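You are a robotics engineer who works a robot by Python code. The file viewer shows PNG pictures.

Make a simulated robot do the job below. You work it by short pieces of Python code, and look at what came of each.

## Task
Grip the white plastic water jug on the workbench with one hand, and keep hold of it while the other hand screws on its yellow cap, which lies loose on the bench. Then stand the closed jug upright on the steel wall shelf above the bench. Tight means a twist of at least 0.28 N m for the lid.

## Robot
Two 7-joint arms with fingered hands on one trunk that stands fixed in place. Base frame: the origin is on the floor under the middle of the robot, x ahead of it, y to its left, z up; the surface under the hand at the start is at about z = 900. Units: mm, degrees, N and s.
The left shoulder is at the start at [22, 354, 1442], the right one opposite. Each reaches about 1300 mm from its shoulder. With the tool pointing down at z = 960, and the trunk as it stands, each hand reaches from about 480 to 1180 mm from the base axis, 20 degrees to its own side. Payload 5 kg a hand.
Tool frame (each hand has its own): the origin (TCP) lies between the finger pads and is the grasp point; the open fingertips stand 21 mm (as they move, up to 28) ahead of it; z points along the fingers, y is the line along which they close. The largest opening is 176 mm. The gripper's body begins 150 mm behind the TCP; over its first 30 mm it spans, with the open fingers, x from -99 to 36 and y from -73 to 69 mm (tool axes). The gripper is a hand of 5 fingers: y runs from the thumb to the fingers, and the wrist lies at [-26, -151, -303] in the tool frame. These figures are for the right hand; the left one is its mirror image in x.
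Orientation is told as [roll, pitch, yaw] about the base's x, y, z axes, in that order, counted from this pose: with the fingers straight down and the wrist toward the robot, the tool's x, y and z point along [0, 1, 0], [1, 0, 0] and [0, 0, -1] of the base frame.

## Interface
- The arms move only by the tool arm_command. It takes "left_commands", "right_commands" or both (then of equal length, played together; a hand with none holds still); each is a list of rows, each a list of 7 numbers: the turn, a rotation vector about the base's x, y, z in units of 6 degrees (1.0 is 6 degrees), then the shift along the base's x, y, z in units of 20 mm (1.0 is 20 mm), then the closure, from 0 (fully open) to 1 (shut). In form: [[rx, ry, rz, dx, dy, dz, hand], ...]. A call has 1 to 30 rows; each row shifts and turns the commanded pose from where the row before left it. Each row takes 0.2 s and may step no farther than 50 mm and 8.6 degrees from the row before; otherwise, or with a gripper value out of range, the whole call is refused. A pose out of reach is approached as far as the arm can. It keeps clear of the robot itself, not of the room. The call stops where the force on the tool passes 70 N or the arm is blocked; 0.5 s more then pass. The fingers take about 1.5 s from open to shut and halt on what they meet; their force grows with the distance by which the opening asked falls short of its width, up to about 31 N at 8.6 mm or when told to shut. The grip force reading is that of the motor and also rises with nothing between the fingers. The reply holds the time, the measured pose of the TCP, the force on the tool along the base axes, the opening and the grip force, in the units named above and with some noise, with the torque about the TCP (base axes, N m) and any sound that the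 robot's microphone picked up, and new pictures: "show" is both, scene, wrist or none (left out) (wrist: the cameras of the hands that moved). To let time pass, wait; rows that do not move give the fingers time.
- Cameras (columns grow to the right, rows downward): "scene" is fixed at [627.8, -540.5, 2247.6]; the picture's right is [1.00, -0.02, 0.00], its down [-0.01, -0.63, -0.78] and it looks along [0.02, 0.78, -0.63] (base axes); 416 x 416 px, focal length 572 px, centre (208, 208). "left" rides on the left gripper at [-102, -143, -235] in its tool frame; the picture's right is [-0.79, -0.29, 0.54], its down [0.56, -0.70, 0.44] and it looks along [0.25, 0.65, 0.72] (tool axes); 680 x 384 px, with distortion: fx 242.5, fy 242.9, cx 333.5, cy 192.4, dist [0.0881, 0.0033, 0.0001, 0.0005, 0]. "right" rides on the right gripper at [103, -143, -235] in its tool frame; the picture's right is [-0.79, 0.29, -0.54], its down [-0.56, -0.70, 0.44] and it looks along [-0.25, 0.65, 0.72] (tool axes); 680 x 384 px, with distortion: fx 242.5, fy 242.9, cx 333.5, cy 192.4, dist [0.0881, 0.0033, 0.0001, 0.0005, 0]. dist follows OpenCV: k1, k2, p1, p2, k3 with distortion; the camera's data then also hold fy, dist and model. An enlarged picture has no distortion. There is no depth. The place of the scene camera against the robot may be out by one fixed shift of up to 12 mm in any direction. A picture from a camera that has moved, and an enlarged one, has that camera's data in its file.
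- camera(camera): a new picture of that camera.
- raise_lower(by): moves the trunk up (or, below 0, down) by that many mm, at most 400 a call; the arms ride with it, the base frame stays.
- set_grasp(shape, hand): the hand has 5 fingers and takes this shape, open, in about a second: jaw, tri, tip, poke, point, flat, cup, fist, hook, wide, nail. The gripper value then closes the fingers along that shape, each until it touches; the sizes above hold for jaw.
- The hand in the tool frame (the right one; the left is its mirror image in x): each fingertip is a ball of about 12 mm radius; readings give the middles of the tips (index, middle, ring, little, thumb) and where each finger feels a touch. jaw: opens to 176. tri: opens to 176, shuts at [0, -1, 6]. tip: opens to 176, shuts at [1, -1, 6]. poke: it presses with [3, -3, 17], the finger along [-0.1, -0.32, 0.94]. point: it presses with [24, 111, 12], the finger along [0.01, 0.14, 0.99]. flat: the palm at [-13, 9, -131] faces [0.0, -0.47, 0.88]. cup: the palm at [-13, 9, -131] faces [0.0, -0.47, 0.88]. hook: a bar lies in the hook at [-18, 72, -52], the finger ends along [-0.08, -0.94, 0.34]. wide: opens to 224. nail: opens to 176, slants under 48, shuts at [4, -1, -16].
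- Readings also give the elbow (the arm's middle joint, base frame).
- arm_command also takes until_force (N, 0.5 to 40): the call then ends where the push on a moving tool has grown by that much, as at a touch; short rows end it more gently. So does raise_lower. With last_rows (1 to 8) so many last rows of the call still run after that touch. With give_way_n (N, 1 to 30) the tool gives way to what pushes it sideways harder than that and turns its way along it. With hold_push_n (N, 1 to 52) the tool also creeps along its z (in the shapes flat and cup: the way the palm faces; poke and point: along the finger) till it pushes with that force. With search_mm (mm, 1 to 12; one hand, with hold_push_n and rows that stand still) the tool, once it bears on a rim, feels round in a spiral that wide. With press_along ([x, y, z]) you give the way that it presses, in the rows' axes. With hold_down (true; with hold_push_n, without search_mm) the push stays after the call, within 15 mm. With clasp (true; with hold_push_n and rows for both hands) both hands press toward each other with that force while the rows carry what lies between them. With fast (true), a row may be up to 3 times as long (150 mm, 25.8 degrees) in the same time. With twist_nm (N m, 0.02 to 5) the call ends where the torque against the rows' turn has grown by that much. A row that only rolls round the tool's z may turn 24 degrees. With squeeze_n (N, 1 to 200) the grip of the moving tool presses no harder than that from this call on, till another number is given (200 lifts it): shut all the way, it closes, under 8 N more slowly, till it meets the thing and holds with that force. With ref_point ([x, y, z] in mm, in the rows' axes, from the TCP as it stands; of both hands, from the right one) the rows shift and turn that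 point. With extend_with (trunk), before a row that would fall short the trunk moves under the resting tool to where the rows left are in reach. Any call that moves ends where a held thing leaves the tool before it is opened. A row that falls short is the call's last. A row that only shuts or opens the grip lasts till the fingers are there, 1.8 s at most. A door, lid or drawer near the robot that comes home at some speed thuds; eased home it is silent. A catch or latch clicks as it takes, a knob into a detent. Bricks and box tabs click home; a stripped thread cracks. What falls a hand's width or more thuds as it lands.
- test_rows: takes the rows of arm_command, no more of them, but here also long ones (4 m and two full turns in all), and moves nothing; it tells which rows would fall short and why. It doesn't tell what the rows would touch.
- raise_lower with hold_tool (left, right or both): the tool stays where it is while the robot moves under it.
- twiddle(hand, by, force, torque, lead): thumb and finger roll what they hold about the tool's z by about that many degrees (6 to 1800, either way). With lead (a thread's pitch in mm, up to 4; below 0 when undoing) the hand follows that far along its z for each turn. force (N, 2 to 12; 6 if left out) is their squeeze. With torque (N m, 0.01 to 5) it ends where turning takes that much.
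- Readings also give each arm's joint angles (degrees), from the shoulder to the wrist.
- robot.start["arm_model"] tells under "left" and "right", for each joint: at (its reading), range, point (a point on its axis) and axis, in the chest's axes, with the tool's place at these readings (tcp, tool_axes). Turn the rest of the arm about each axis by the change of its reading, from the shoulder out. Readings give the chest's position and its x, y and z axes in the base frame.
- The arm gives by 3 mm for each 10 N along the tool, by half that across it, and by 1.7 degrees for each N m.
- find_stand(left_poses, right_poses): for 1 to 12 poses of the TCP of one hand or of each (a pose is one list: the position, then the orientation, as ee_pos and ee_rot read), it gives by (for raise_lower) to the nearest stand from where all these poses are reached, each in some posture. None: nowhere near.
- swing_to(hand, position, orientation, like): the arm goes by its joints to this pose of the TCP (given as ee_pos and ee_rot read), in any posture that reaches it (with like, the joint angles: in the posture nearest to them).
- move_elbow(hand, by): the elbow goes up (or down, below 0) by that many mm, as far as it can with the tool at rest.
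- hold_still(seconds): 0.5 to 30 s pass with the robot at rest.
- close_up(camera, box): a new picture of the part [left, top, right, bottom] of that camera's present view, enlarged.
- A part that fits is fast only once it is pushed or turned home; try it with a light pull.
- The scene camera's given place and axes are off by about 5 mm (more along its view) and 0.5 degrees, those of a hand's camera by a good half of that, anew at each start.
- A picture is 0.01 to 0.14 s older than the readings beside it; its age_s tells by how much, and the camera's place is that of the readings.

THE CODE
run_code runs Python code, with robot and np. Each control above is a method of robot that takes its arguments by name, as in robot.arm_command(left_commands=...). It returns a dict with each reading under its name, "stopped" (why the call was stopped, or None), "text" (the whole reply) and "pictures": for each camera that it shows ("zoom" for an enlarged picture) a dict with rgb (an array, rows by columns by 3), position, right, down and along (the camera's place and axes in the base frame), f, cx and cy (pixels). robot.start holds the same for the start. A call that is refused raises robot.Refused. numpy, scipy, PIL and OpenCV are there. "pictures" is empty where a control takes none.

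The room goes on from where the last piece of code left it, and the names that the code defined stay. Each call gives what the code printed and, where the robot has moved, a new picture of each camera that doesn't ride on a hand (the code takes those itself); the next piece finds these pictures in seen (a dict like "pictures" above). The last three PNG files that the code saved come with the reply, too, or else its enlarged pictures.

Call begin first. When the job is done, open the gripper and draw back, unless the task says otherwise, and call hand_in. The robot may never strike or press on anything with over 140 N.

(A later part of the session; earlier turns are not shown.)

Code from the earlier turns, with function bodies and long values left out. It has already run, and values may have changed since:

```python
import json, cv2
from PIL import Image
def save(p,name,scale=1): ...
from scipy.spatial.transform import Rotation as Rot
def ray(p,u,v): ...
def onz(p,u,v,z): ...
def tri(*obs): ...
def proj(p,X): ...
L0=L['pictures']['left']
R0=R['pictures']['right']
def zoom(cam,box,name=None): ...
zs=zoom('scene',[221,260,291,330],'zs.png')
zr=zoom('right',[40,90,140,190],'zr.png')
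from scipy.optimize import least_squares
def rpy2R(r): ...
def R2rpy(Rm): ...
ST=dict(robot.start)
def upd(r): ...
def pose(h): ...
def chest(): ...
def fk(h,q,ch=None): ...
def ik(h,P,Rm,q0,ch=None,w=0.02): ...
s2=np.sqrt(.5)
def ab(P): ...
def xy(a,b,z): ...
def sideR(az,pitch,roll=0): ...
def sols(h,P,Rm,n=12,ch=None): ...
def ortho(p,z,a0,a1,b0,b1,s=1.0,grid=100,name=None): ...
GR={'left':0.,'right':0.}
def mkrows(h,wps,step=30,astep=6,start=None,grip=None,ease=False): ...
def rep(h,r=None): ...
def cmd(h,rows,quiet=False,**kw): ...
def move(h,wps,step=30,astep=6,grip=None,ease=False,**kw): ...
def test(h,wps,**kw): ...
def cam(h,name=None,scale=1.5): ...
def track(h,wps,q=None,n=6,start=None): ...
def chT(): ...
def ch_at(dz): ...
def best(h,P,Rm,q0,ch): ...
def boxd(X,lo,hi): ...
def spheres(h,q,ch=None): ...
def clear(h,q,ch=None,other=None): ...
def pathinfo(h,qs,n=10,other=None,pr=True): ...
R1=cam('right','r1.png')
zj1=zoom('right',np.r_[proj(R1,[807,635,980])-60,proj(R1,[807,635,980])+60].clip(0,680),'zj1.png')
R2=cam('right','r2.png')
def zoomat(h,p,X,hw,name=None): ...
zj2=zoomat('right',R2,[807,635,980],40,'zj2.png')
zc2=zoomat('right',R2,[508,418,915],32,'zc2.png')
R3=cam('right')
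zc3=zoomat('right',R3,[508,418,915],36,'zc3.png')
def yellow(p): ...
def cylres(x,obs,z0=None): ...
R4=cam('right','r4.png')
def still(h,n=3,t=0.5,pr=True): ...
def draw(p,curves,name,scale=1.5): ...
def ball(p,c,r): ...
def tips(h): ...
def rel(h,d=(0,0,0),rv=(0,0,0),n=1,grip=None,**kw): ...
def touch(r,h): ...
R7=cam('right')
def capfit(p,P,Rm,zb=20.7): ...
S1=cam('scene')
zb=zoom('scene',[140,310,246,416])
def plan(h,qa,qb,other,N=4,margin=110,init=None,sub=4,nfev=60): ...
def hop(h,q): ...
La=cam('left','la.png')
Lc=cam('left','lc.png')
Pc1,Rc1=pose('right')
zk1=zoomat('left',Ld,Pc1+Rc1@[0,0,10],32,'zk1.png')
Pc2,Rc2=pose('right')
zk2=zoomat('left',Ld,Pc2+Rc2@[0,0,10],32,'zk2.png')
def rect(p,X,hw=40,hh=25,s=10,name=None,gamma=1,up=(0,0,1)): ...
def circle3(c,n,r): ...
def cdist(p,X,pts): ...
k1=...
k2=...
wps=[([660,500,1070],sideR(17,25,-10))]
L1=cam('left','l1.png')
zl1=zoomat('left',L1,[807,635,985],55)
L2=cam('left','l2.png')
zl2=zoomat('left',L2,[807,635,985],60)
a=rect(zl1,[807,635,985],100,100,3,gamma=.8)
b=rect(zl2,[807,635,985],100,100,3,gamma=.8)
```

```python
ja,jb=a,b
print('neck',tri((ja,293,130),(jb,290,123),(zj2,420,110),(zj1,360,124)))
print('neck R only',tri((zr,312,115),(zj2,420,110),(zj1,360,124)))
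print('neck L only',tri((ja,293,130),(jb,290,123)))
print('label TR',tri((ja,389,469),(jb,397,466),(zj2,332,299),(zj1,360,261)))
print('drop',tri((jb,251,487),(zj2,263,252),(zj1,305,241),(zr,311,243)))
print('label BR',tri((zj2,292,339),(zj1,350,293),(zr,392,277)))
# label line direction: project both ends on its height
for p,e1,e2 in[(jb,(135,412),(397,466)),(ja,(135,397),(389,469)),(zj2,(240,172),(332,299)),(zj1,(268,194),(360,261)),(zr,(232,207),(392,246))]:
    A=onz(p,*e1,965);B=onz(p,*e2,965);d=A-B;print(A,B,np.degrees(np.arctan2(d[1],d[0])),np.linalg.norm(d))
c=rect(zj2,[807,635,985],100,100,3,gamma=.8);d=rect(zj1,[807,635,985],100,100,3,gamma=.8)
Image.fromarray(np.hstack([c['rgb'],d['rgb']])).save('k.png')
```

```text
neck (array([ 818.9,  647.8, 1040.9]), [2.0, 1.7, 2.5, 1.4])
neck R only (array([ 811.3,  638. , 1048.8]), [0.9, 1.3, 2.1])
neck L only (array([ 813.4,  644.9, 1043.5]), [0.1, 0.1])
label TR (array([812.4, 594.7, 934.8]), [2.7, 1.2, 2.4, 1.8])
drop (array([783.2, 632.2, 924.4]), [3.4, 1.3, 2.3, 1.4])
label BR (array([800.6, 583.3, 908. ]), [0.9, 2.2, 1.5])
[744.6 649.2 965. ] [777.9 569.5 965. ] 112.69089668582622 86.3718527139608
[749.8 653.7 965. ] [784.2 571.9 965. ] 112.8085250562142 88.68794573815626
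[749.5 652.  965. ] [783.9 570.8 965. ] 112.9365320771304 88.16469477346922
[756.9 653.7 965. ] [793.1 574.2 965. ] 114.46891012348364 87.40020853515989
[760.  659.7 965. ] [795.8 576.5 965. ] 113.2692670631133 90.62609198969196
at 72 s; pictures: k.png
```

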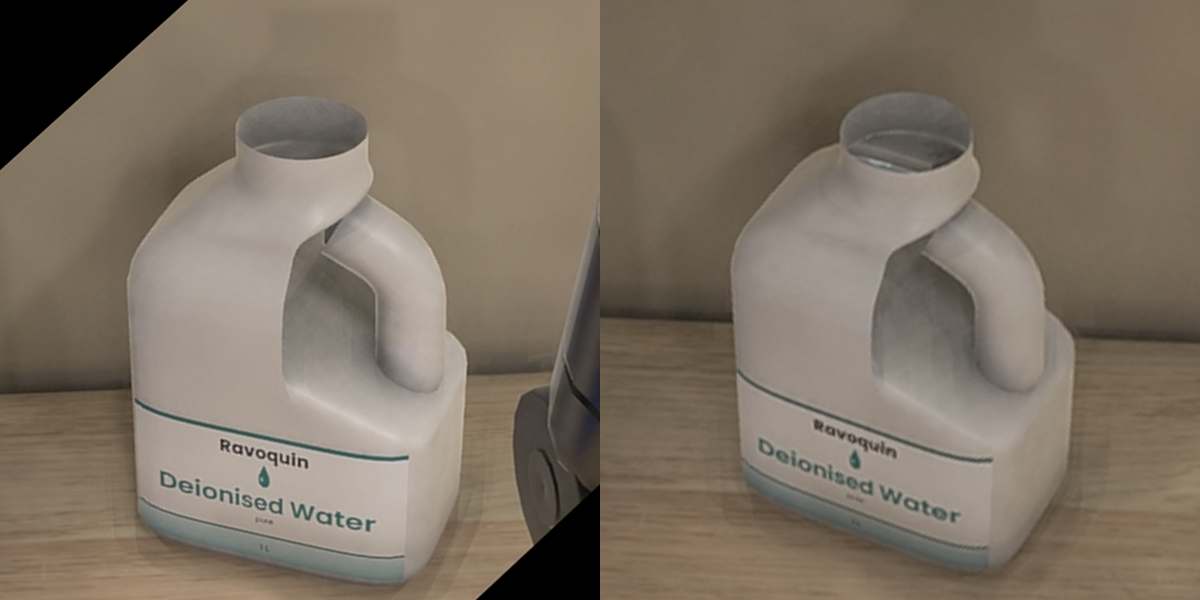

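```python
views=[('s',S1),('s',zb),('r',R0),('r',R1),('r',R2),('r',R3),('r',R4),('r',R7),('r',zc2),('r',zj1),('r',zc3),('l',L0),('l',La),('l',L1),('l',L2),('l',Lc)]
for box in([60,200,200,340],[180,280,316,416],[60,300,176,416],[280,300,396,416]):
    views.append(('s',zoom('scene',box)))
views.append(('l',zoom('left',[60,230,330,384])))
views.append(('l',zoom('left',[200,250,480,384])))
ZB=900.5
sift=cv2.SIFT_create(contrastThreshold=0.008)
A0,A1,B0,B1=450,1095,-700,490
def orth(p,s=1.0):
    A,B=np.meshgrid(A1-(np.arange(int((A1-A0)*s))+.5)/s,B1-(np.arange(int((B1-B0)*s))+.5)/s,indexing='ij')
    X=np.stack([(A-B)*s2,(A+B)*s2,np.full_like(A,ZB)],-1).reshape(-1,3)
    uv=proj(p,X).reshape(A.shape+(2,)).astype(np.float32)
    d=X-p['position'];bad=((d@p['along'])/np.linalg.norm(d,axis=1)<=0.5).reshape(A.shape);uv[bad]=-10
    return cv2.remap(np.array(p['rgb']).astype(np.uint8),uv[...,0]-.5,uv[...,1]-.5,cv2.INTER_CUBIC)
O=[orth(p) for _,p in views]
def hp(im):
    g=np.log(cv2.cvtColor(im,cv2.COLOR_RGB2GRAY).astype(np.float32)+10)
    return cv2.GaussianBlur(g,(0,0),1.5)-cv2.GaussianBlur(g,(0,0),6)
def wood(im):
    hsv=cv2.cvtColor(cv2.GaussianBlur(im,(0,0),2),cv2.COLOR_RGB2HSV)
    return ((hsv[...,0]>=11)&(hsv[...,0]<=26)&(hsv[...,1]>45)&(hsv[...,1]<135)&(hsv[...,2]>55)).astype(np.float32)
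Hh=[hp(o) for o in O];Wd=[cv2.blur(wood(o),(81,81)) for o in O]
M=[]
for i in range(len(views)):
  for j in range(i+1,len(views)):
    if views[i][0]=='s' and views[j][0]=='s': continue
    for y in range(62,A1-A0-62,40):
      for x in range(62,B1-B0-62,40):
        if Wd[i][y,x]<.995 or Wd[j][y,x]<.985: continue
        T=Hh[i][y-32:y+33,x-32:x+33];Wn=Hh[j][y-60:y+61,x-60:x+61]
        cc=cv2.matchTemplate(Wn,T,cv2.TM_CCOEFF_NORMED);_,mx,_,(u,v)=cv2.minMaxLoc(cc)
        if mx<.72 or u in(0,56) or v in(0,56): continue
        du=(cc[v,u-1]-cc[v,u+1])/(2*(cc[v,u-1]-2*mx+cc[v,u+1]));dv=(cc[v-1,u]-cc[v+1,u])/(2*(cc[v-1,u]-2*mx+cc[v+1,u]))
        M.append((i,j,xy(A1-y-.5,B1-x-.5,ZB),xy(A1-(y+v-28+dv)-.5,B1-(x+u-28+du)-.5,ZB)))
from collections import Counter
print(len(M),Counter(views[i][0]+views[j][0] for i,j,_,_ in M))
def corr(p,x):
    C=np.stack([p['right'],p['down'],p['along']],1);q=dict(p)
    C2=C@Rot.from_rotvec(np.radians(x[3:6])).as_matrix()
    q['position']=p['position']+C@x[:3];q['right'],q['down'],q['along']=C2.T;return q
idx={'s':0,'r':6,'l':12}
I=np.array([m[0] for m in M]);J=np.array([m[1] for m in M]);XI=np.array([m[2] for m in M]);XJ=np.array([m[3] for m in M])
def re(k,X,x):
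    out=np.zeros_like(X)
    for n,(c,p) in enumerate(views):
        m=k==n
        if not m.any():continue
        q=corr(p,x[idx[c]:idx[c]+6]);C=np.stack([p['right'],p['down'],p['along']],1);C2=np.stack([q['right'],q['down'],q['along']],1)
        d=(X[m]-p['position'])@C@C2.T;out[m]=q['position']+d*((ZB-q['position'][2])/d[:,2])[:,None]
    return out
sig=np.array([8,8,10,.5,.5,.5]+[2.5,2.5,3,.3,.3,.3]*2)
def f(x): return np.r_[((re(I,XI,x)-re(J,XJ,x))[:,:2]/2).ravel(),x/sig*2]
s=least_squares(f,np.zeros(18),loss='soft_l1');XC=s.x
print(np.array2string(XC.reshape(3,6),precision=2));print('before',np.median(np.linalg.norm(XI-XJ,axis=1)),'after',np.median(np.linalg.norm(re(I,XI,XC)-re(J,XJ,XC),axis=1)))
def C_(c,p): return corr(p,XC[idx[c[0]]:idx[c[0]]+6])
```

```text
code28:13: RuntimeWarning: overflow encountered in cast
  uv=proj(p,X).reshape(A.shape+(2,)).astype(np.float32)
901 Counter({'rr': 328, 'sr': 260, 'rl': 168, 'rs': 87, 'sl': 39, 'll': 12, 'ls': 7})
[[ 7.67 -0.47 -4.58  0.16  0.01 -0.52]
 [ 3.44 -2.23 -4.92 -0.08 -0.06 -0.38]
 [ 4.2  -1.21 -1.75  0.25 -0.04 -0.15]]
before 8.507918810158348 after 1.0312303213598386
at 72 s; pictures: 106_zoom.png, 107_zoom.png, 108_zoom.png
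```

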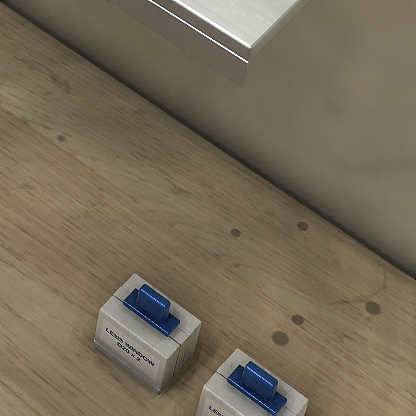

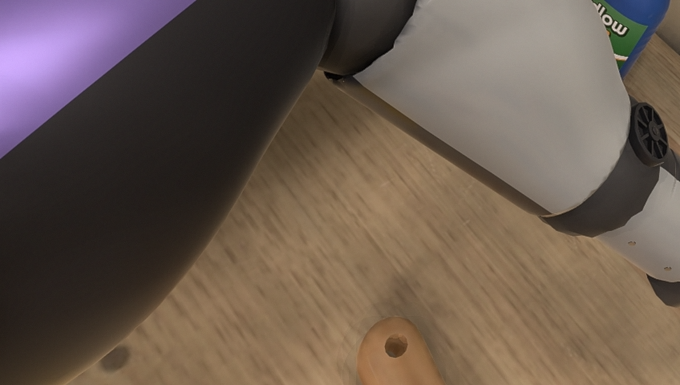

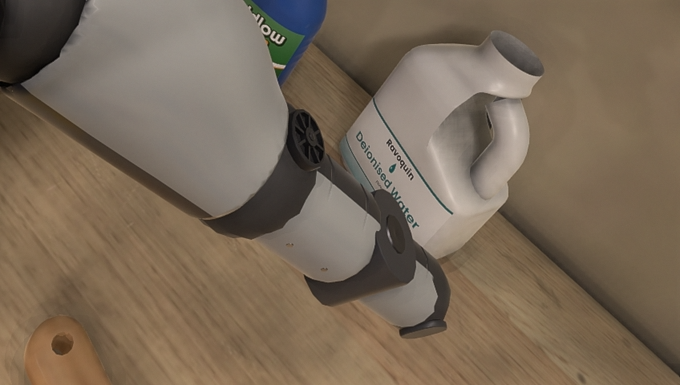

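```python
zsb=zoom('scene',[190,225,290,325])
JC=np.array([807,635,985.])
V=[rect(C_(c_,p),JC+[-25,30,0],130,110,2,gamma=.8) for c_,p in[('s',zsb),('r',zj1),('l',zl2),('r',zj2)]]
def conv(rp,p,c,u,v):
    o,d=ray(rp,u,v);uv=proj(p,o+d*500);return (C_(c,p),uv[0],uv[1])
Rr=lambda p,u,v:(C_('r',p),u,v)
print('neck',tri(conv(ja,zl1,'l',293,130),conv(jb,zl2,'l',290,123),Rr(zj2,420,110),Rr(zj1,360,124),Rr(zr,312,115),(C_('s',zs),219,72)))
print('TR',tri(conv(ja,zl1,'l',389,469),conv(jb,zl2,'l',397,466),Rr(zj2,332,299),Rr(zj1,360,261),Rr(zr,392,246),(C_('s',zs),191,290)))
print('drop',tri(conv(jb,zl2,'l',251,487),Rr(zj2,263,252),Rr(zj1,305,241),Rr(zr,311,243),(C_('s',zs),141,250)))
print('BR',tri(Rr(zj2,292,339),Rr(zj1,350,293),Rr(zr,392,277),(C_('s',zs),188,349)))
Image.fromarray(np.vstack([np.hstack([V[0]['rgb'],V[1]['rgb']]),np.hstack([V[2]['rgb'],V[3]['rgb']])])).save('k.png')
im=[ortho(C_(c_,p),901,920,1130,-220,120,2.5,50) for c_,p in[('s',zsb),('r',zj1)]]
Image.fromarray(np.vstack(im)).save('o.png')
```

```text
neck (array([ 805.4,  634.9, 1055.7]), [1.3, 1.3, 1.0, 1.5, 2.0, 1.1])
TR (array([794.2, 578.9, 959.8]), [1.1, 1.9, 0.8, 1.8, 0.5, 1.0])
drop (array([772.4, 622. , 940.9]), [1.3, 0.8, 1.4, 0.3, 0.8])
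BR (array([793.7, 578.2, 917.7]), [0.1, 2.2, 2.7, 0.6])
at 72 s; pictures: k.png, o.png
```

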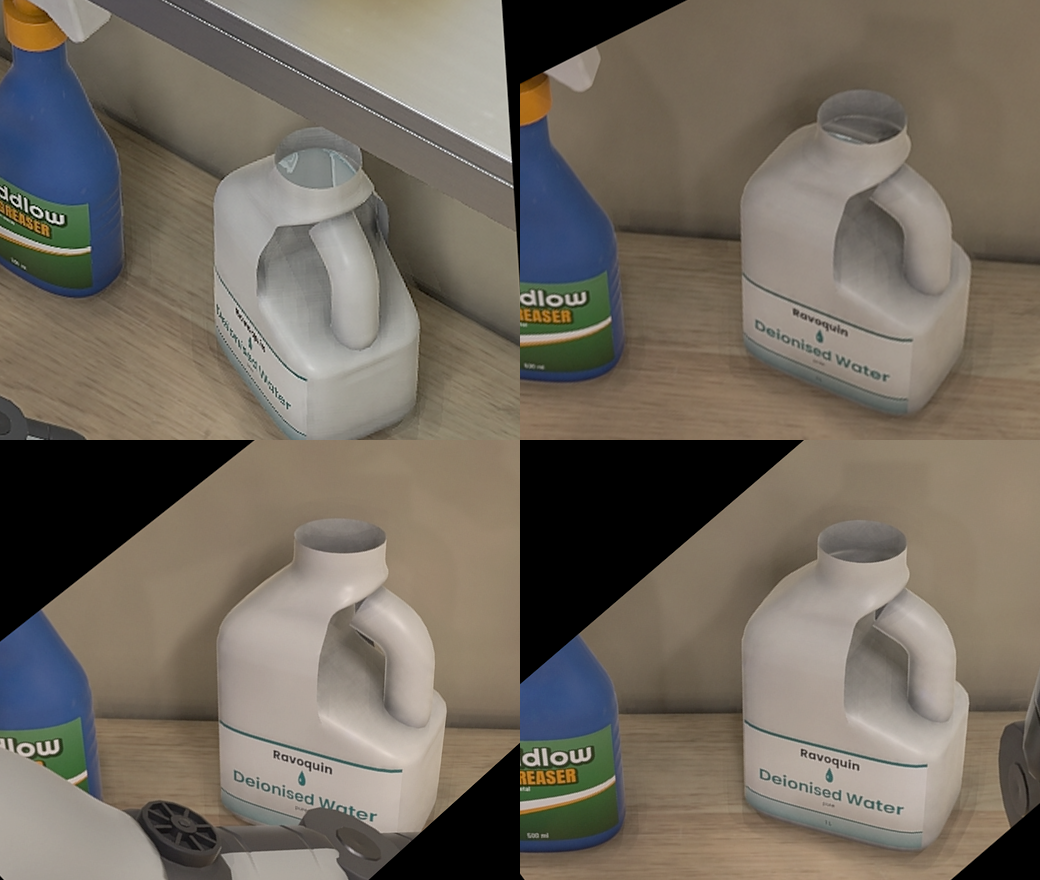

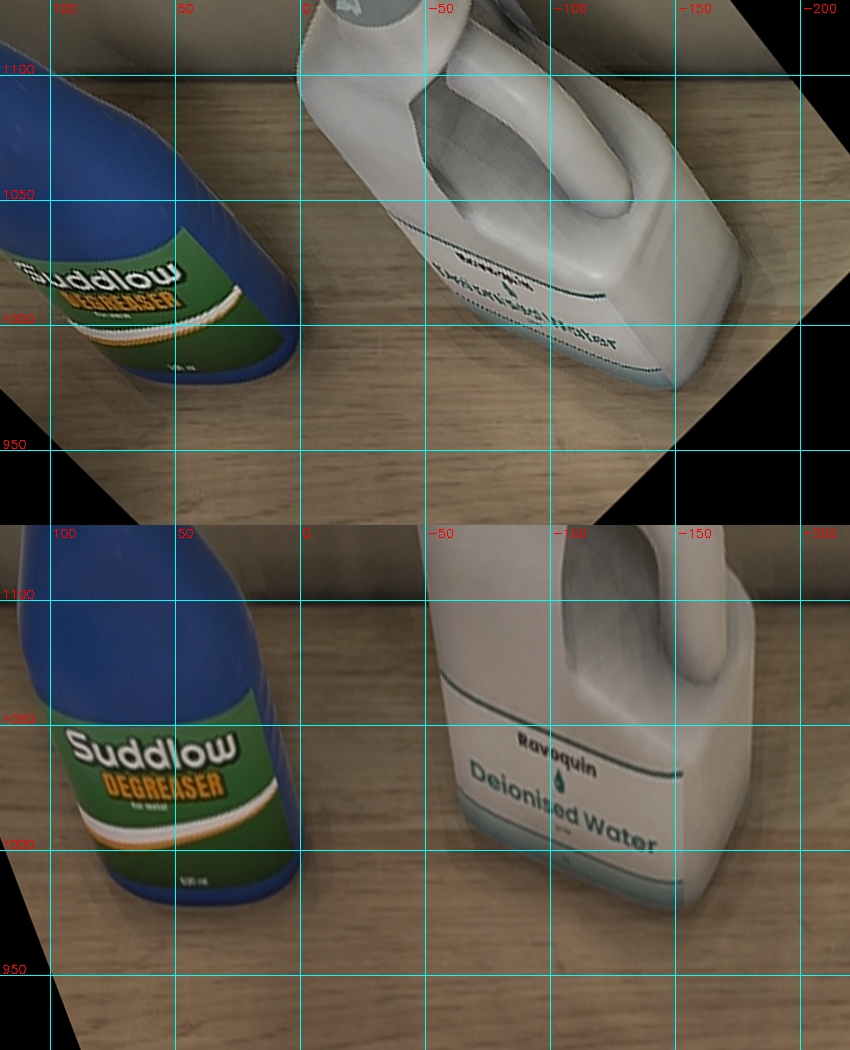

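```python
r=upd(robot.raise_lower(by=150,hold_tool='left'));rep('left');rep('right');print(r['chest position'],r['chest axes'],r['trunk travel left (down, up)'])
for h in('left','right'):
    p,rr,_=fk(h,ST[h+'_joint angles'],chT());print(p-pose(h)[0],R2rpy(rr))
r=rel('left',grip=0.24,n=2);touch(r,'left')
NK=np.array([805.2,635.2,900.5]);ju=np.array([np.cos(np.radians(113)),np.sin(np.radians(113)),0]);jn=np.array([ju[1],-ju[0],0])
def jf(X): d=np.array(X)-NK;return np.stack([d@ju,d@jn,d[...,2]],-1)
RG=sideR(35,24,15);PG=NK+jn*4+ju*0+[0,0,64]
T=np.array(r['left_fingertips']);print(jf(T@RG.T+PG))
ex=np.array([[-10,108,-60],[19,108,-65],[48,105,-65],[90,95,-70],[101,60,-110],[101,-20,-180],[13,9,-131],[0,-60,-110]]);print(jf(ex@RG.T+PG))
print('deg',jf(np.array([xy(995,0,950),xy(985,5,950),xy(1010,0,950)])))
hd=np.array([np.cos(np.radians(35)),np.sin(np.radians(35)),0])
test('left',[(PG-hd*130+[0,0,40],RG),(PG-hd*80,None),(PG,None)])
```

```text
left t 74.8 stop None pos [642.9, 569.8, 1056.2] ab [857.5 -51.7] rot [-68.0, -9.3, 103.2] F [-0.2, 0.2, 0.7] T [-0.03, 0.02, -0.03] w 175.9 gf 0.1 
   q [-11.8, 21.9, -18.6, 113.6, 118.3, 80.2, -27.1] elb [-43.6, 529.5, 1126.3]
right t 74.8 stop None pos [700.3, -130.3, 1370.4] ab [ 403.1 -587.3] rot [0.1, 0.2, 15.2] F [-0.5, 0.6, -0.3] T [-0.03, -0.02, 0.0] w 41.0 gf 11.7 
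   q [88.7, 38.4, -77.0, 119.3, -118.9, 84.9, -115.8] elb [431.5, -633.3, 1587.1]
[22.5, 0.3, 1590.2] [[0.9999, 0.0, -0.0147], [0.0, 1.0, -0.0001], [0.0147, 0.0001, 0.9999]] [-751.0, 50.0]
[-0.9 -0.1  1.9] [-67.9  -9.4 103.3]
[-1.9  0.3  0.3] [ 0.2  0.2 15.2]
left t 76.8 stop None pos [641.7, 567.7, 1058.0] ab [855.2 -52.3] rot [-68.0, -9.3, 103.2] F [-0.6, -0.8, 0.2] T [0.02, 0.03, 0.01] w 134.9 gf 0.2 
   q [-11.8, 21.8, -18.7, 113.8, 118.3, 80.3, -27.2] elb [-43.6, 529.5, 1126.3]
['left_mean force: [-0.05, 0.1, -0.1]', 'left_fingertips: [[-9.9, 79.0, 6.5], [19.0, 80.3, 7.4], [48.1, 80.0, -0.2], [75.5, 83.4, -24.8], [-0.5, -80.7, 4.9]]', "left joints allow a turn about the tool's z of: [180.0, -80.0]"]
[[ 75.9   6.4  88.8]
 [ 82.3  -5.6  63.2]
 [ 85.5 -25.1  40.6]
 [ 88.9 -59.4  27.2]
 [-77.2  16.5  43.4]]
[[  91.3  -55.8  122.8]
 [  95.3  -73.    99.2]
 [  97.4  -85.4   72.9]
 [  94.  -107.3   35.5]
 [  54.4 -144.4   33.8]
 [ -36.2 -199.1   43.4]
 [ -14.  -119.6  107.9]
 [ -78.9  -88.4   94.6]]
deg [[102.6 -66.8  49.5]
 [103.5 -78.   49.5]
 [108.3 -52.9  49.5]]
3 every row is in reach
left fingertips at the last pose, as now bent (base frame): [[782.0, 708.0, 990.0], [768.0, 708.0, 964.0], [749.0, 704.0, 942.0], [716.0, 693.0, 929.0], [851.0, 571.0, 944.0]]
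at 77 s; pictures: scene
```

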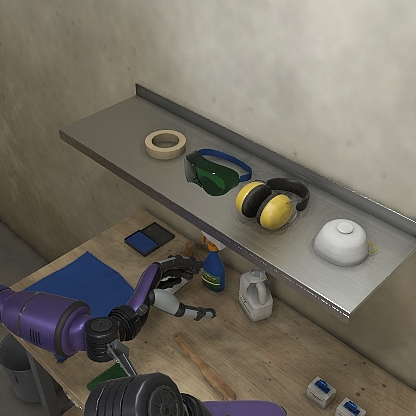

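```python
r=move('left',[(PG-hd*130+[0,0,45],RG),(PG-hd*105+[0,0,12],None)],step=15,astep=4)
Rv=cam('right','rv.png');S=cam('scene')
zs8=zoom('scene',[160,220,290,350])
P,Rm=pose('left')
draw(C_('s',zs8),[(ball(zs8,t,12.5),(0,255,0)) for t in tips('left')]+[(e@Rm.T+P,(255,0,0)) for e in ex],'d.png',2.5)
```

```text
left t 79.1 stop None pos [723.1, 575.8, 977.5] ab [ 918.5 -104.2] rot [-65.4, -13.8, 119.1] F [-0.4, 0.4, 0.0] T [-0.06, 0.03, -0.03] w 134.9 gf 0.1 
   q [6.6, 11.7, -22.3, 85.1, 113.4, 91.5, -21.9] elb [110.8, 442.3, 1106.8]
at 79 s; pictures: scene, rv.png, d.png
```

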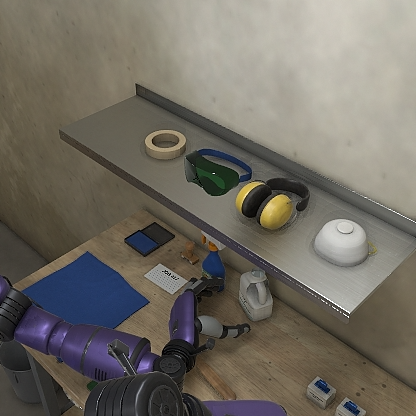

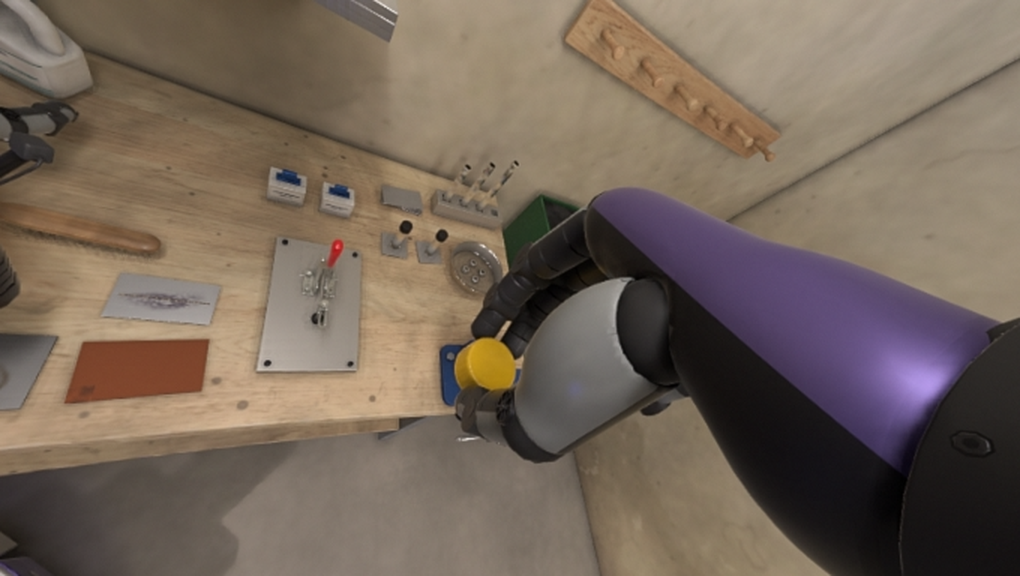

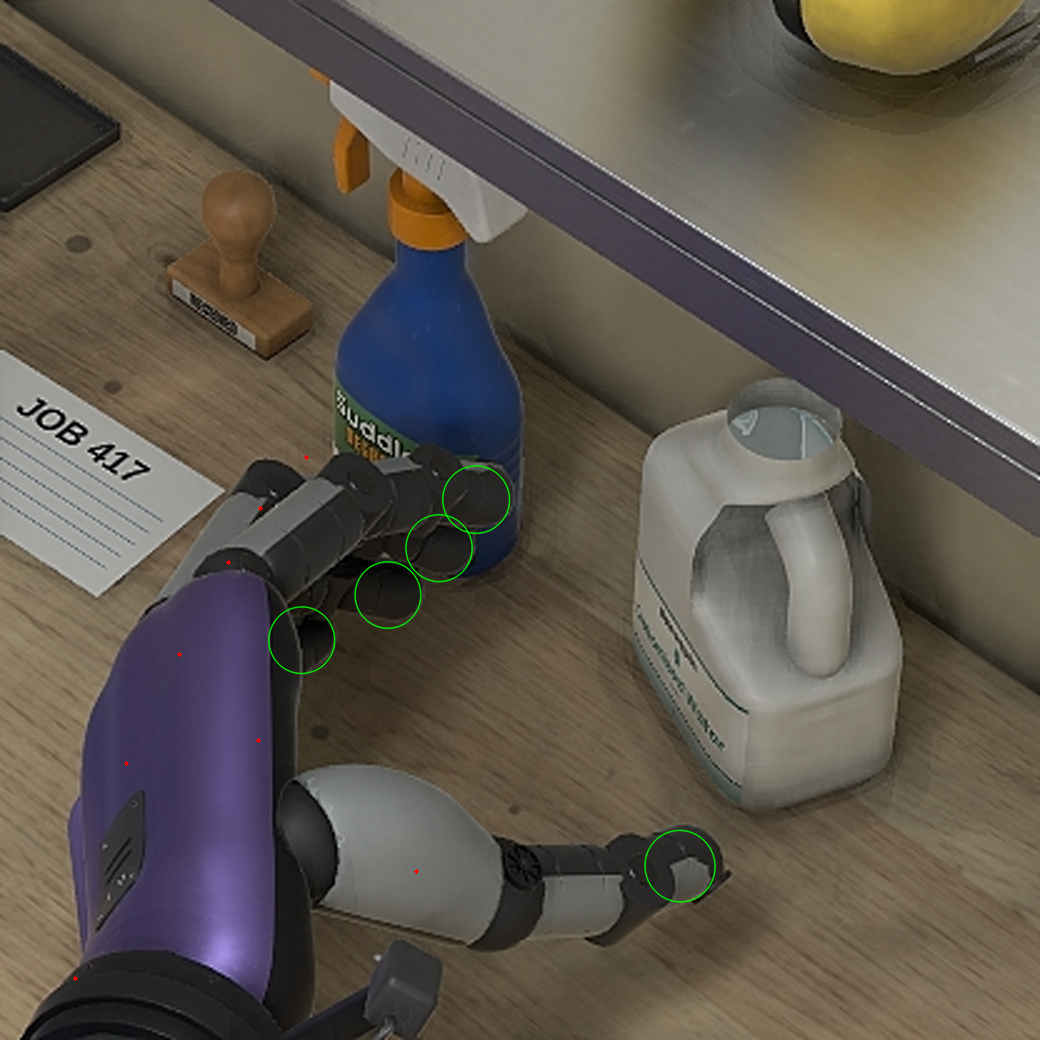

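```python
zs9=zoom('scene',[170,255,240,325]);p=C_('s',zs9)
def onplane(p,u,v,X0,n):
    o,d=ray(p,u,v);return o+d*((X0-o)@n)/(d@n)
p8=C_('s',zs8)
for nm,u,v,x in[('idx PIP hub',358,483,-20),('idx PIP out',345,457,-10),('idx DIP hub',440,468,-19),('idx DIP out',432,447,-10),('mid PIP hub',272,485,9),('mid PIP out',262,461,19),('mid prox',200,535,19),('idx MCP',200,570,-10),('thumb out',600,945,0),('thumb out2',485,948,0)]:
    X=onplane(p8,u/2.5,v/2.5,P+Rm[:,0]*x,Rm[:,0]);t=(X-P)@Rm;print(nm,t,'at grasp',jf(PG+RG@t))
save(zs9,'k.png',2.2)
Lg=cam('left','lg.png')
```

```text
idx PIP hub [-20.   87.1 -54.6] at grasp [ 70.4 -44.5 124.4]
idx PIP out [-10.  105.8 -42.5] at grasp [ 92.5 -40.  115.1]
idx DIP hub [-19.   89.2 -11.4] at grasp [ 80.8  -6.6 106.5]
idx DIP out [-10.  104.9   1. ] at grasp [99.9 -1.  97.2]
mid PIP hub [  9.  110.7 -63.7] at grasp [ 96.5 -67.7 108.1]
mid PIP out [ 19.  128.6 -51.4] at grasp [117.8 -62.8  98.5]
mid prox [ 19.  100.2 -99. ] at grasp [  81.4 -102.6  111.2]
idx MCP [ -10.    67.  -136.3] at grasp [  37.2 -120.   144.1]
thumb out [  -0.  -102.5  -51.2] at grasp [-108.8  -31.7   60.6]
thumb out2 [  -0.   -93.4 -100.3] at grasp [-109.4  -76.5   82.7]
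at 79 s; pictures: k.png, lg.png
```

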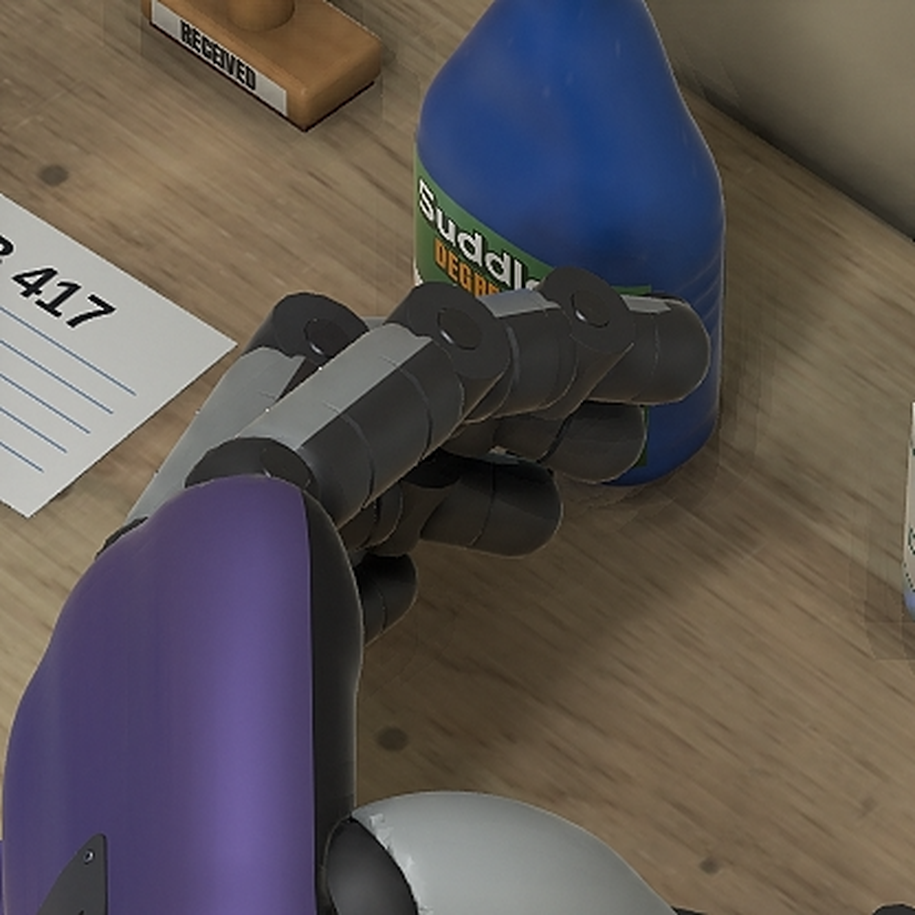

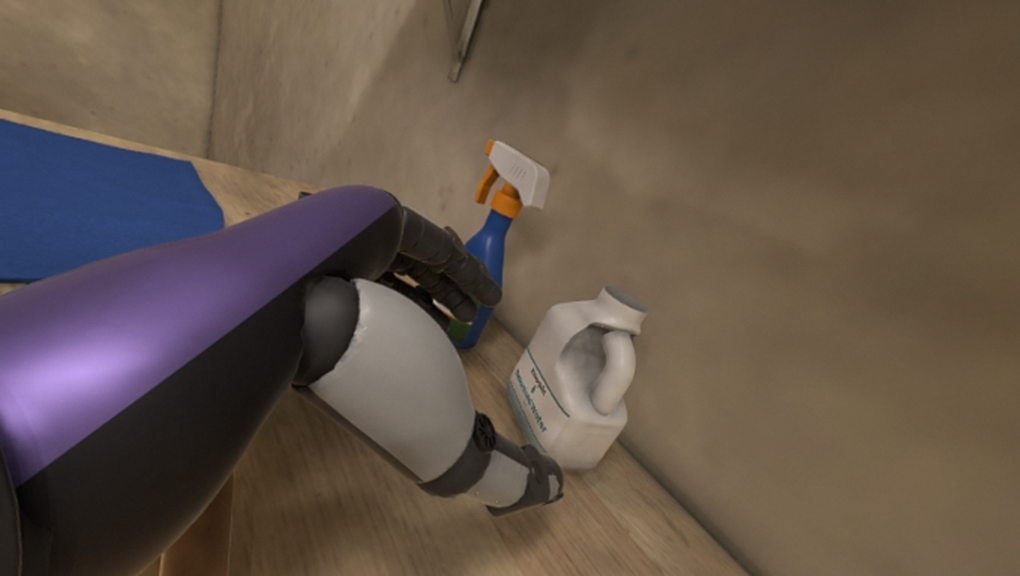

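```python
RT=sideR(33,30,3);PT=NK+jn*(-2)+[0,0,54];hd=np.array([np.cos(np.radians(33)),np.sin(np.radians(33)),0])
r=move('left',[(PT-hd*140+[0,0,35]-ju*0,RT)],step=15,astep=4)
r=upd(robot.set_grasp(shape='tip',hand='left'));GR['left']=0
r=rel('left',grip=0.19,n=3);touch(r,'left')
T=np.array(r['left_fingertips']);print(jf(T@RT.T+PT))
r=move('left',[(PT-hd*90+[0,0,8],RT)],step=12,astep=4)
def look(box=(190,250,280,340),name='d.png',extra=[],h='left'):
    z=C_('s',zoom('scene',box));draw(z,[(ball(z,t,12.5),(0,255,0)) for t in tips(h)]+extra,name,2.4);return z
z=look((180,245,280,345));Lg=cam('left','lg.png')
```

```text
left t 80.3 stop None pos [685.9, 557.7, 987.3] ab [879.4 -90.7] rot [-59.7, -2.4, 121.1] F [-0.1, -0.3, 0.4] T [0.09, 0.01, 0.01] w 134.9 gf 0.1 
   q [2.6, 9.7, -17.9, 97.4, 121.7, 94.0, -26.2] elb [79.1, 428.6, 1102.6]
left t 82.5 stop None pos [686.4, 557.8, 987.4] ab [879.8 -90.9] rot [-59.9, -2.8, 121.2] F [-0.7, -0.2, 0.2] T [0.01, 0.01, -0.01] w 141.7 gf 0.0 
   q [2.7, 9.7, -18.0, 97.1, 121.4, 94.0, -26.0] elb [79.1, 427.7, 1102.5]
['left_mean force: [0.07, 0.06, -0.13]', 'left_fingertips: [[-0.1, 83.7, 7.4], [15.5, -6.5, -82.5], [42.9, -12.0, -96.6], [64.8, -13.6, -107.3], [0.0, -85.9, 4.8]]', "left joints allow a turn about the tool's z of: [190.0, -100.0]"]
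[[  83.8   -8.    54.2]
 [ -19.4  -79.2   81.6]
 [ -27.9 -104.1   64.7]
 [ -31.9 -124.    51. ]
 [ -84.1   14.8   47.7]]
left t 84.0 stop None pos [728.6, 587.2, 965.4] ab [ 930.4 -100. ] rot [-60.2, -2.1, 121.9] F [0.5, -0.2, 0.3] T [-0.01, 0.03, 0.0] w 141.7 gf 0.0 
   q [7.8, 12.6, -19.5, 89.2, 126.1, 92.8, -21.5] elb [121.1, 452.2, 1110.8]
at 84 s; pictures: scene, d.png, lg.png
```

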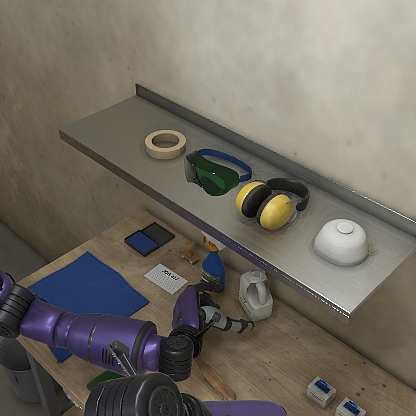

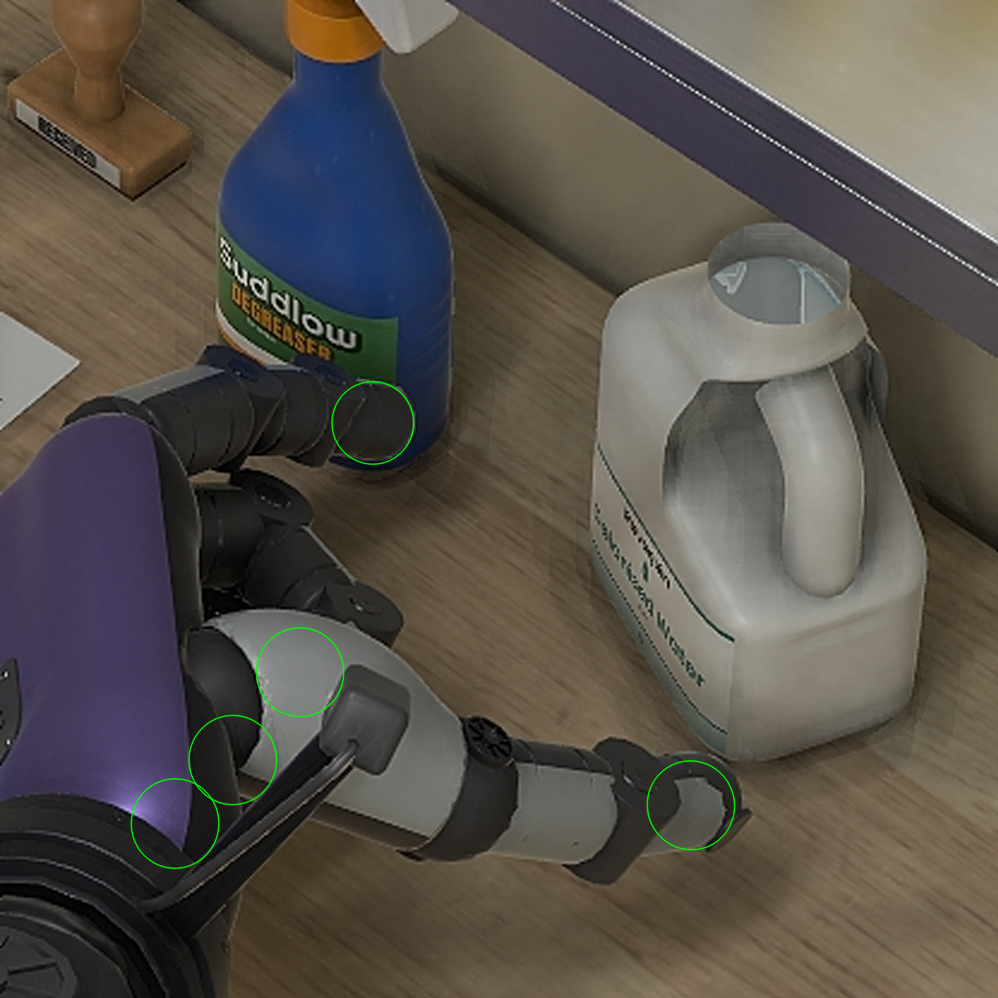

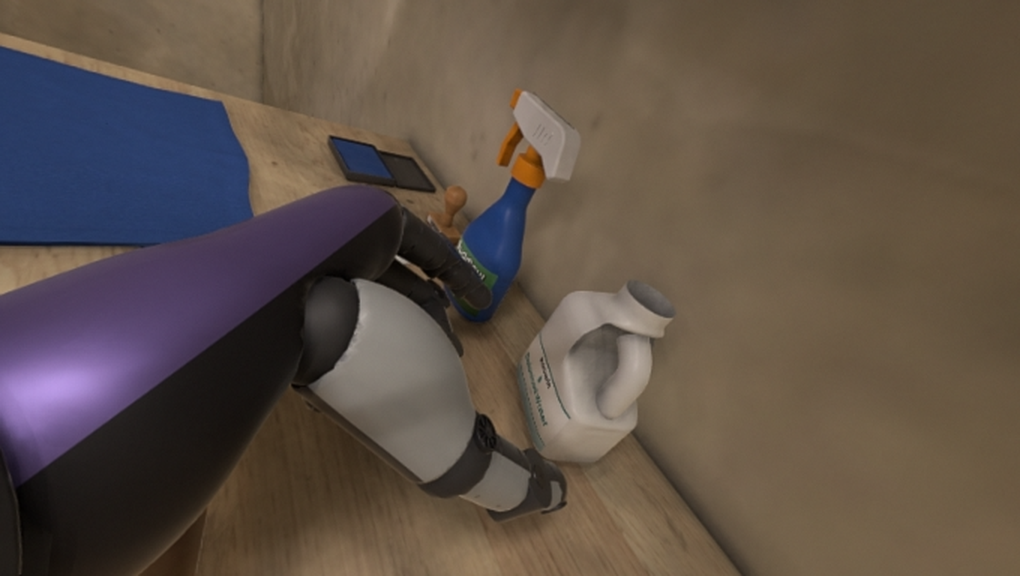

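```python
P,Rm=pose('left')
for nm,u,v,x in[('idx PIP hub',235,370,-10),('idx PIP out',222,346,0),('idx DIP hub',325,372,-10),('idx DIP out',325,358,0),('mid DIP hub',365,607,5),('mid DIP out',403,620,15),('mid PIP hub',272,492,6),('mid PIP out',311,510,15)]:
    X=onplane(z,u/2.4,v/2.4,P+Rm[:,0]*x,Rm[:,0]);t=(X-P)@Rm;print(nm,t,'at grasp',jf(PT+RT@t))
```

```text
idx PIP hub [-10.   97.2 -47.1] at grasp [ 89.3 -51.5  90.6]
idx PIP out [ -0.  120.7 -29.2] at grasp [114.8 -44.7  74.1]
idx DIP hub [-10.   96.1 -10. ] at grasp [ 93.7 -19.7  72. ]
idx DIP out [ -0.  114.8  10.6] at grasp [115.   -9.9  53.9]
mid DIP hub [  5.    7.9 -51.7] at grasp [ -0.1 -49.8  75.9]
mid DIP out [ 15.   12.4 -26.1] at grasp [  7.8 -33.6  54.6]
mid PIP hub [  6.   60.1 -49.6] at grasp [ 51.8 -56.2  76.3]
mid PIP out [ 15.   61.8 -26.5] at grasp [ 56.6 -41.2  57.1]
at 84 s; pictures: none, as the robot has not moved
```

```python
r=rel('left',grip=0.27,n=2);T=np.array(r['left_fingertips'])
PT=NK+jn*(-10)-ju*3+[0,0,54];print(jf(T@RT.T+PT))
r=move('left',[(PT-hd*45+[0,0,2],RT)],step=6,astep=4);print(jf(tips('left')))
z=look((190,250,280,340),'d1.png')
F=np.array(r['left_contact_force'])
if np.linalg.norm(F)<3:
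    r=move('left',[(PT,RT)],step=4,astep=4);print(jf(tips('left')));touch(r,'left')
    z=look((190,250,280,340),'d2.png');Lg=cam('left','lg.png')
```

```text
left t 85.0 stop None pos [728.2, 586.8, 965.3] ab [ 929.8 -100. ] rot [-59.9, -2.2, 121.6] F [-0.4, -0.5, -0.5] T [0.0, -0.01, -0.03] w 128.6 gf 0.1 
   q [7.7, 12.6, -19.5, 89.4, 126.3, 92.7, -21.8] elb [121.1, 452.2, 1110.8]
[[  73.2  -14.7   54.2]
 [ -22.4  -87.2   81.6]
 [ -30.9 -112.1   64.7]
 [ -35.7 -131.4   52.8]
 [ -79.3    5.7   47.8]]
left t 86.8 stop None pos [758.4, 604.5, 954.3] ab [ 963.7 -108.8] rot [-60.3, -2.9, 121.8] F [0.6, 0.4, -0.6] T [-0.02, -0.05, 0.06] w 128.7 gf 0.1 
   q [10.9, 12.3, -18.7, 83.4, 126.3, 90.0, -20.5] elb [147.9, 450.4, 1119.1]
[[  66.2  -60.2   54.5]
 [ -29.9 -132.3   80.8]
 [ -38.5 -157.7   63.1]
 [ -43.2 -176.3   51.8]
 [ -86.2  -39.    47.2]]
left t 89.5 stop None pos [795.5, 627.2, 955.3] ab [1006. -119.] rot [-59.5, -2.0, 121.1] F [-0.6, -2.2, 0.8] T [0.0, 0.04, -0.08] w 131.2 gf 0.1 
   q [14.6, 13.1, -17.6, 79.0, 128.9, 86.9, -21.1] elb [174.6, 453.9, 1131.8]
[[  72.7  -16.3   54.2]
 [ -22.1  -89.2   83.1]
 [ -30.7 -114.9   65.8]
 [ -35.4 -133.6   54.7]
 [ -80.4    4.    49.3]]
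['left_fingertips: [[-0.5, 76.0, 7.3], [15.5, -6.5, -82.5], [43.8, -12.0, -96.8], [63.0, -14.4, -107.8], [-0.2, -78.5, 5.8]]', 'left_touch: [-, -, -, -, [-7.1, -87.7, 19.2]]', "left joints allow a turn about the tool's z of: [190.0, -110.0]"]
at 89 s; pictures: scene, d1.png, d2.png, lg.png
```

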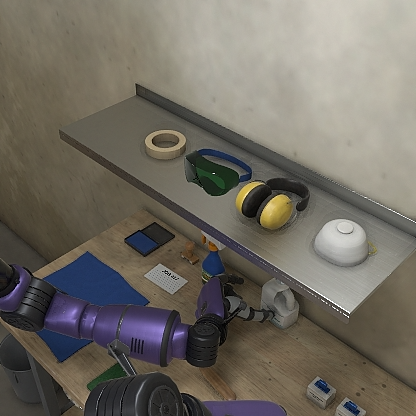

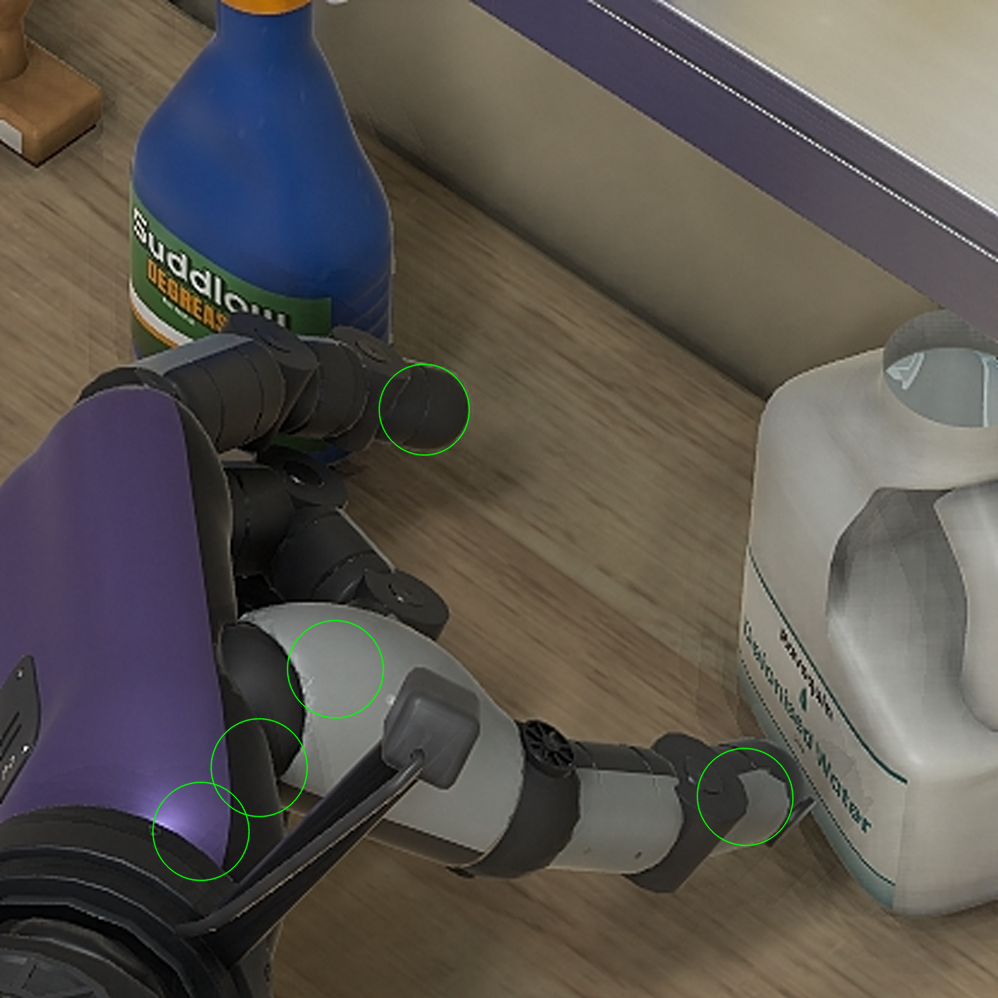

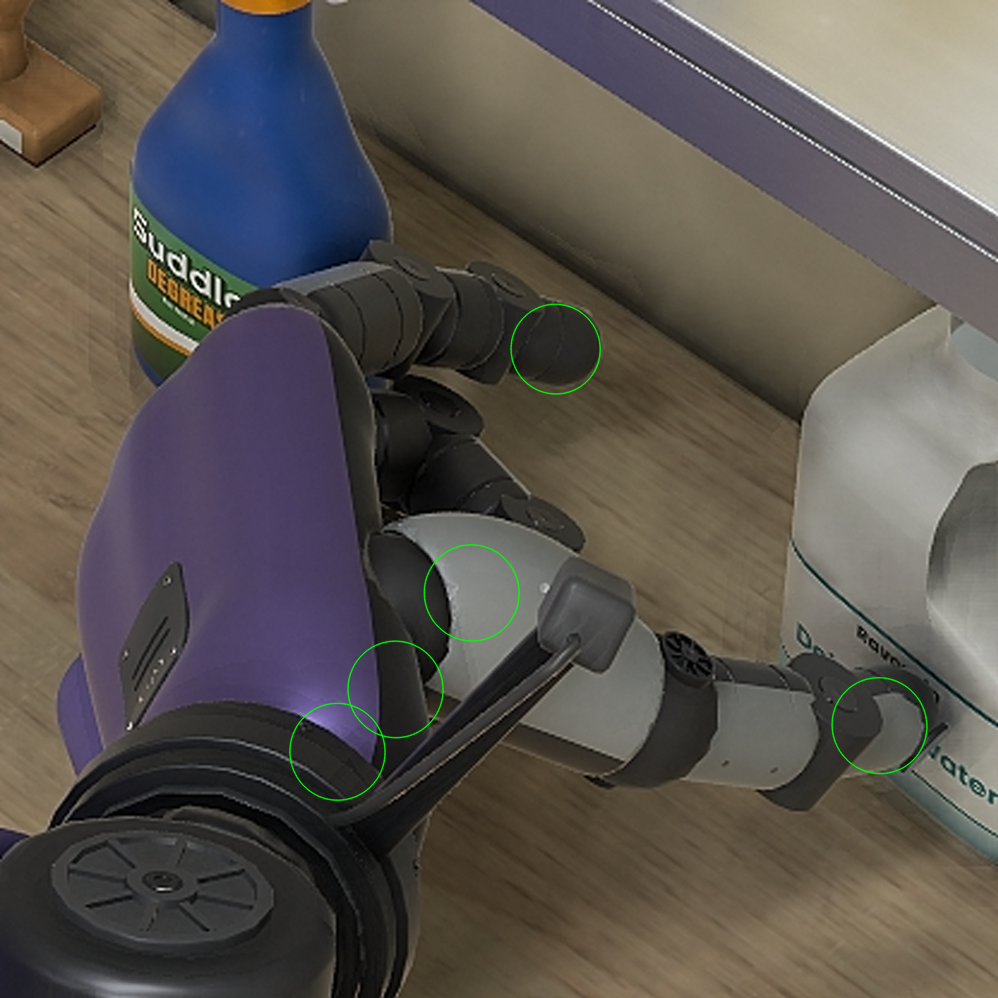

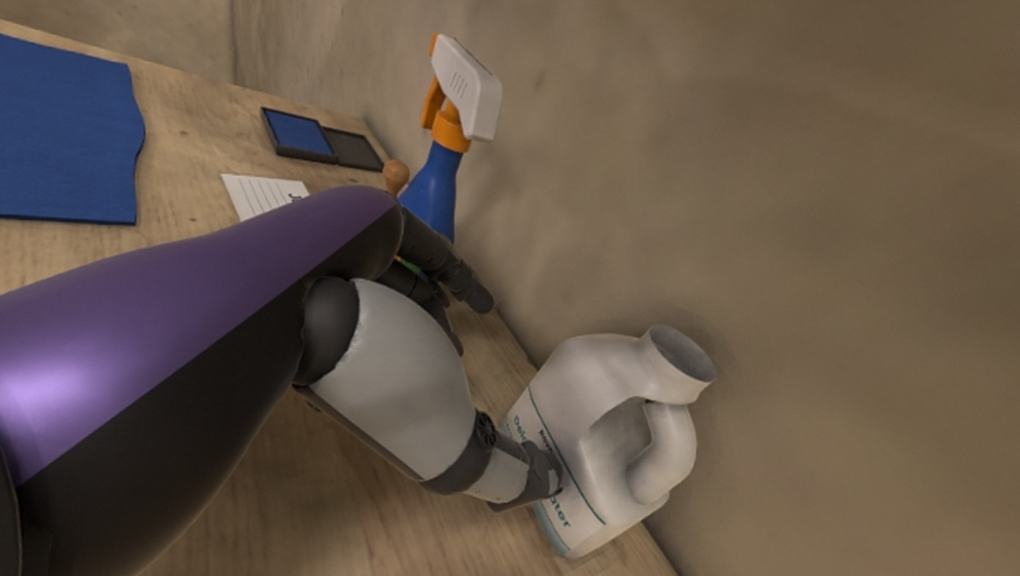

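```python
m=still('left',1);touch(ST,'left')
z1=C_('s',zoom('scene',[240,260,320,340]));save(z1,'k1.png',2)
Lg=cam('left');zl=C_('l',zoom('left',[300,200,520,384]));rect(zl,[870,600,985],110,110,4,'k2.png',gamma=.8)
Rv=cam('right','rv.png')
```

```text
[[795.2  627.4  955.3  -59.6   -2.   121.3   -1.1   -1.1   -0.8    0.02  -0.02  -0.1 ]]
['left_mean force: [-0.59, -1.03, 0.48]', 'left_fingertips: [[-0.5, 76.0, 7.3], [15.5, -6.5, -82.5], [43.8, -12.0, -96.8], [63.0, -14.4, -107.8], [-0.3, -78.0, 5.9]]', 'left_touch: [-, -, -, -, [-7.4, -87.8, 19.9]]']
at 90 s; pictures: scene, k1.png, k2.png, rv.png
```

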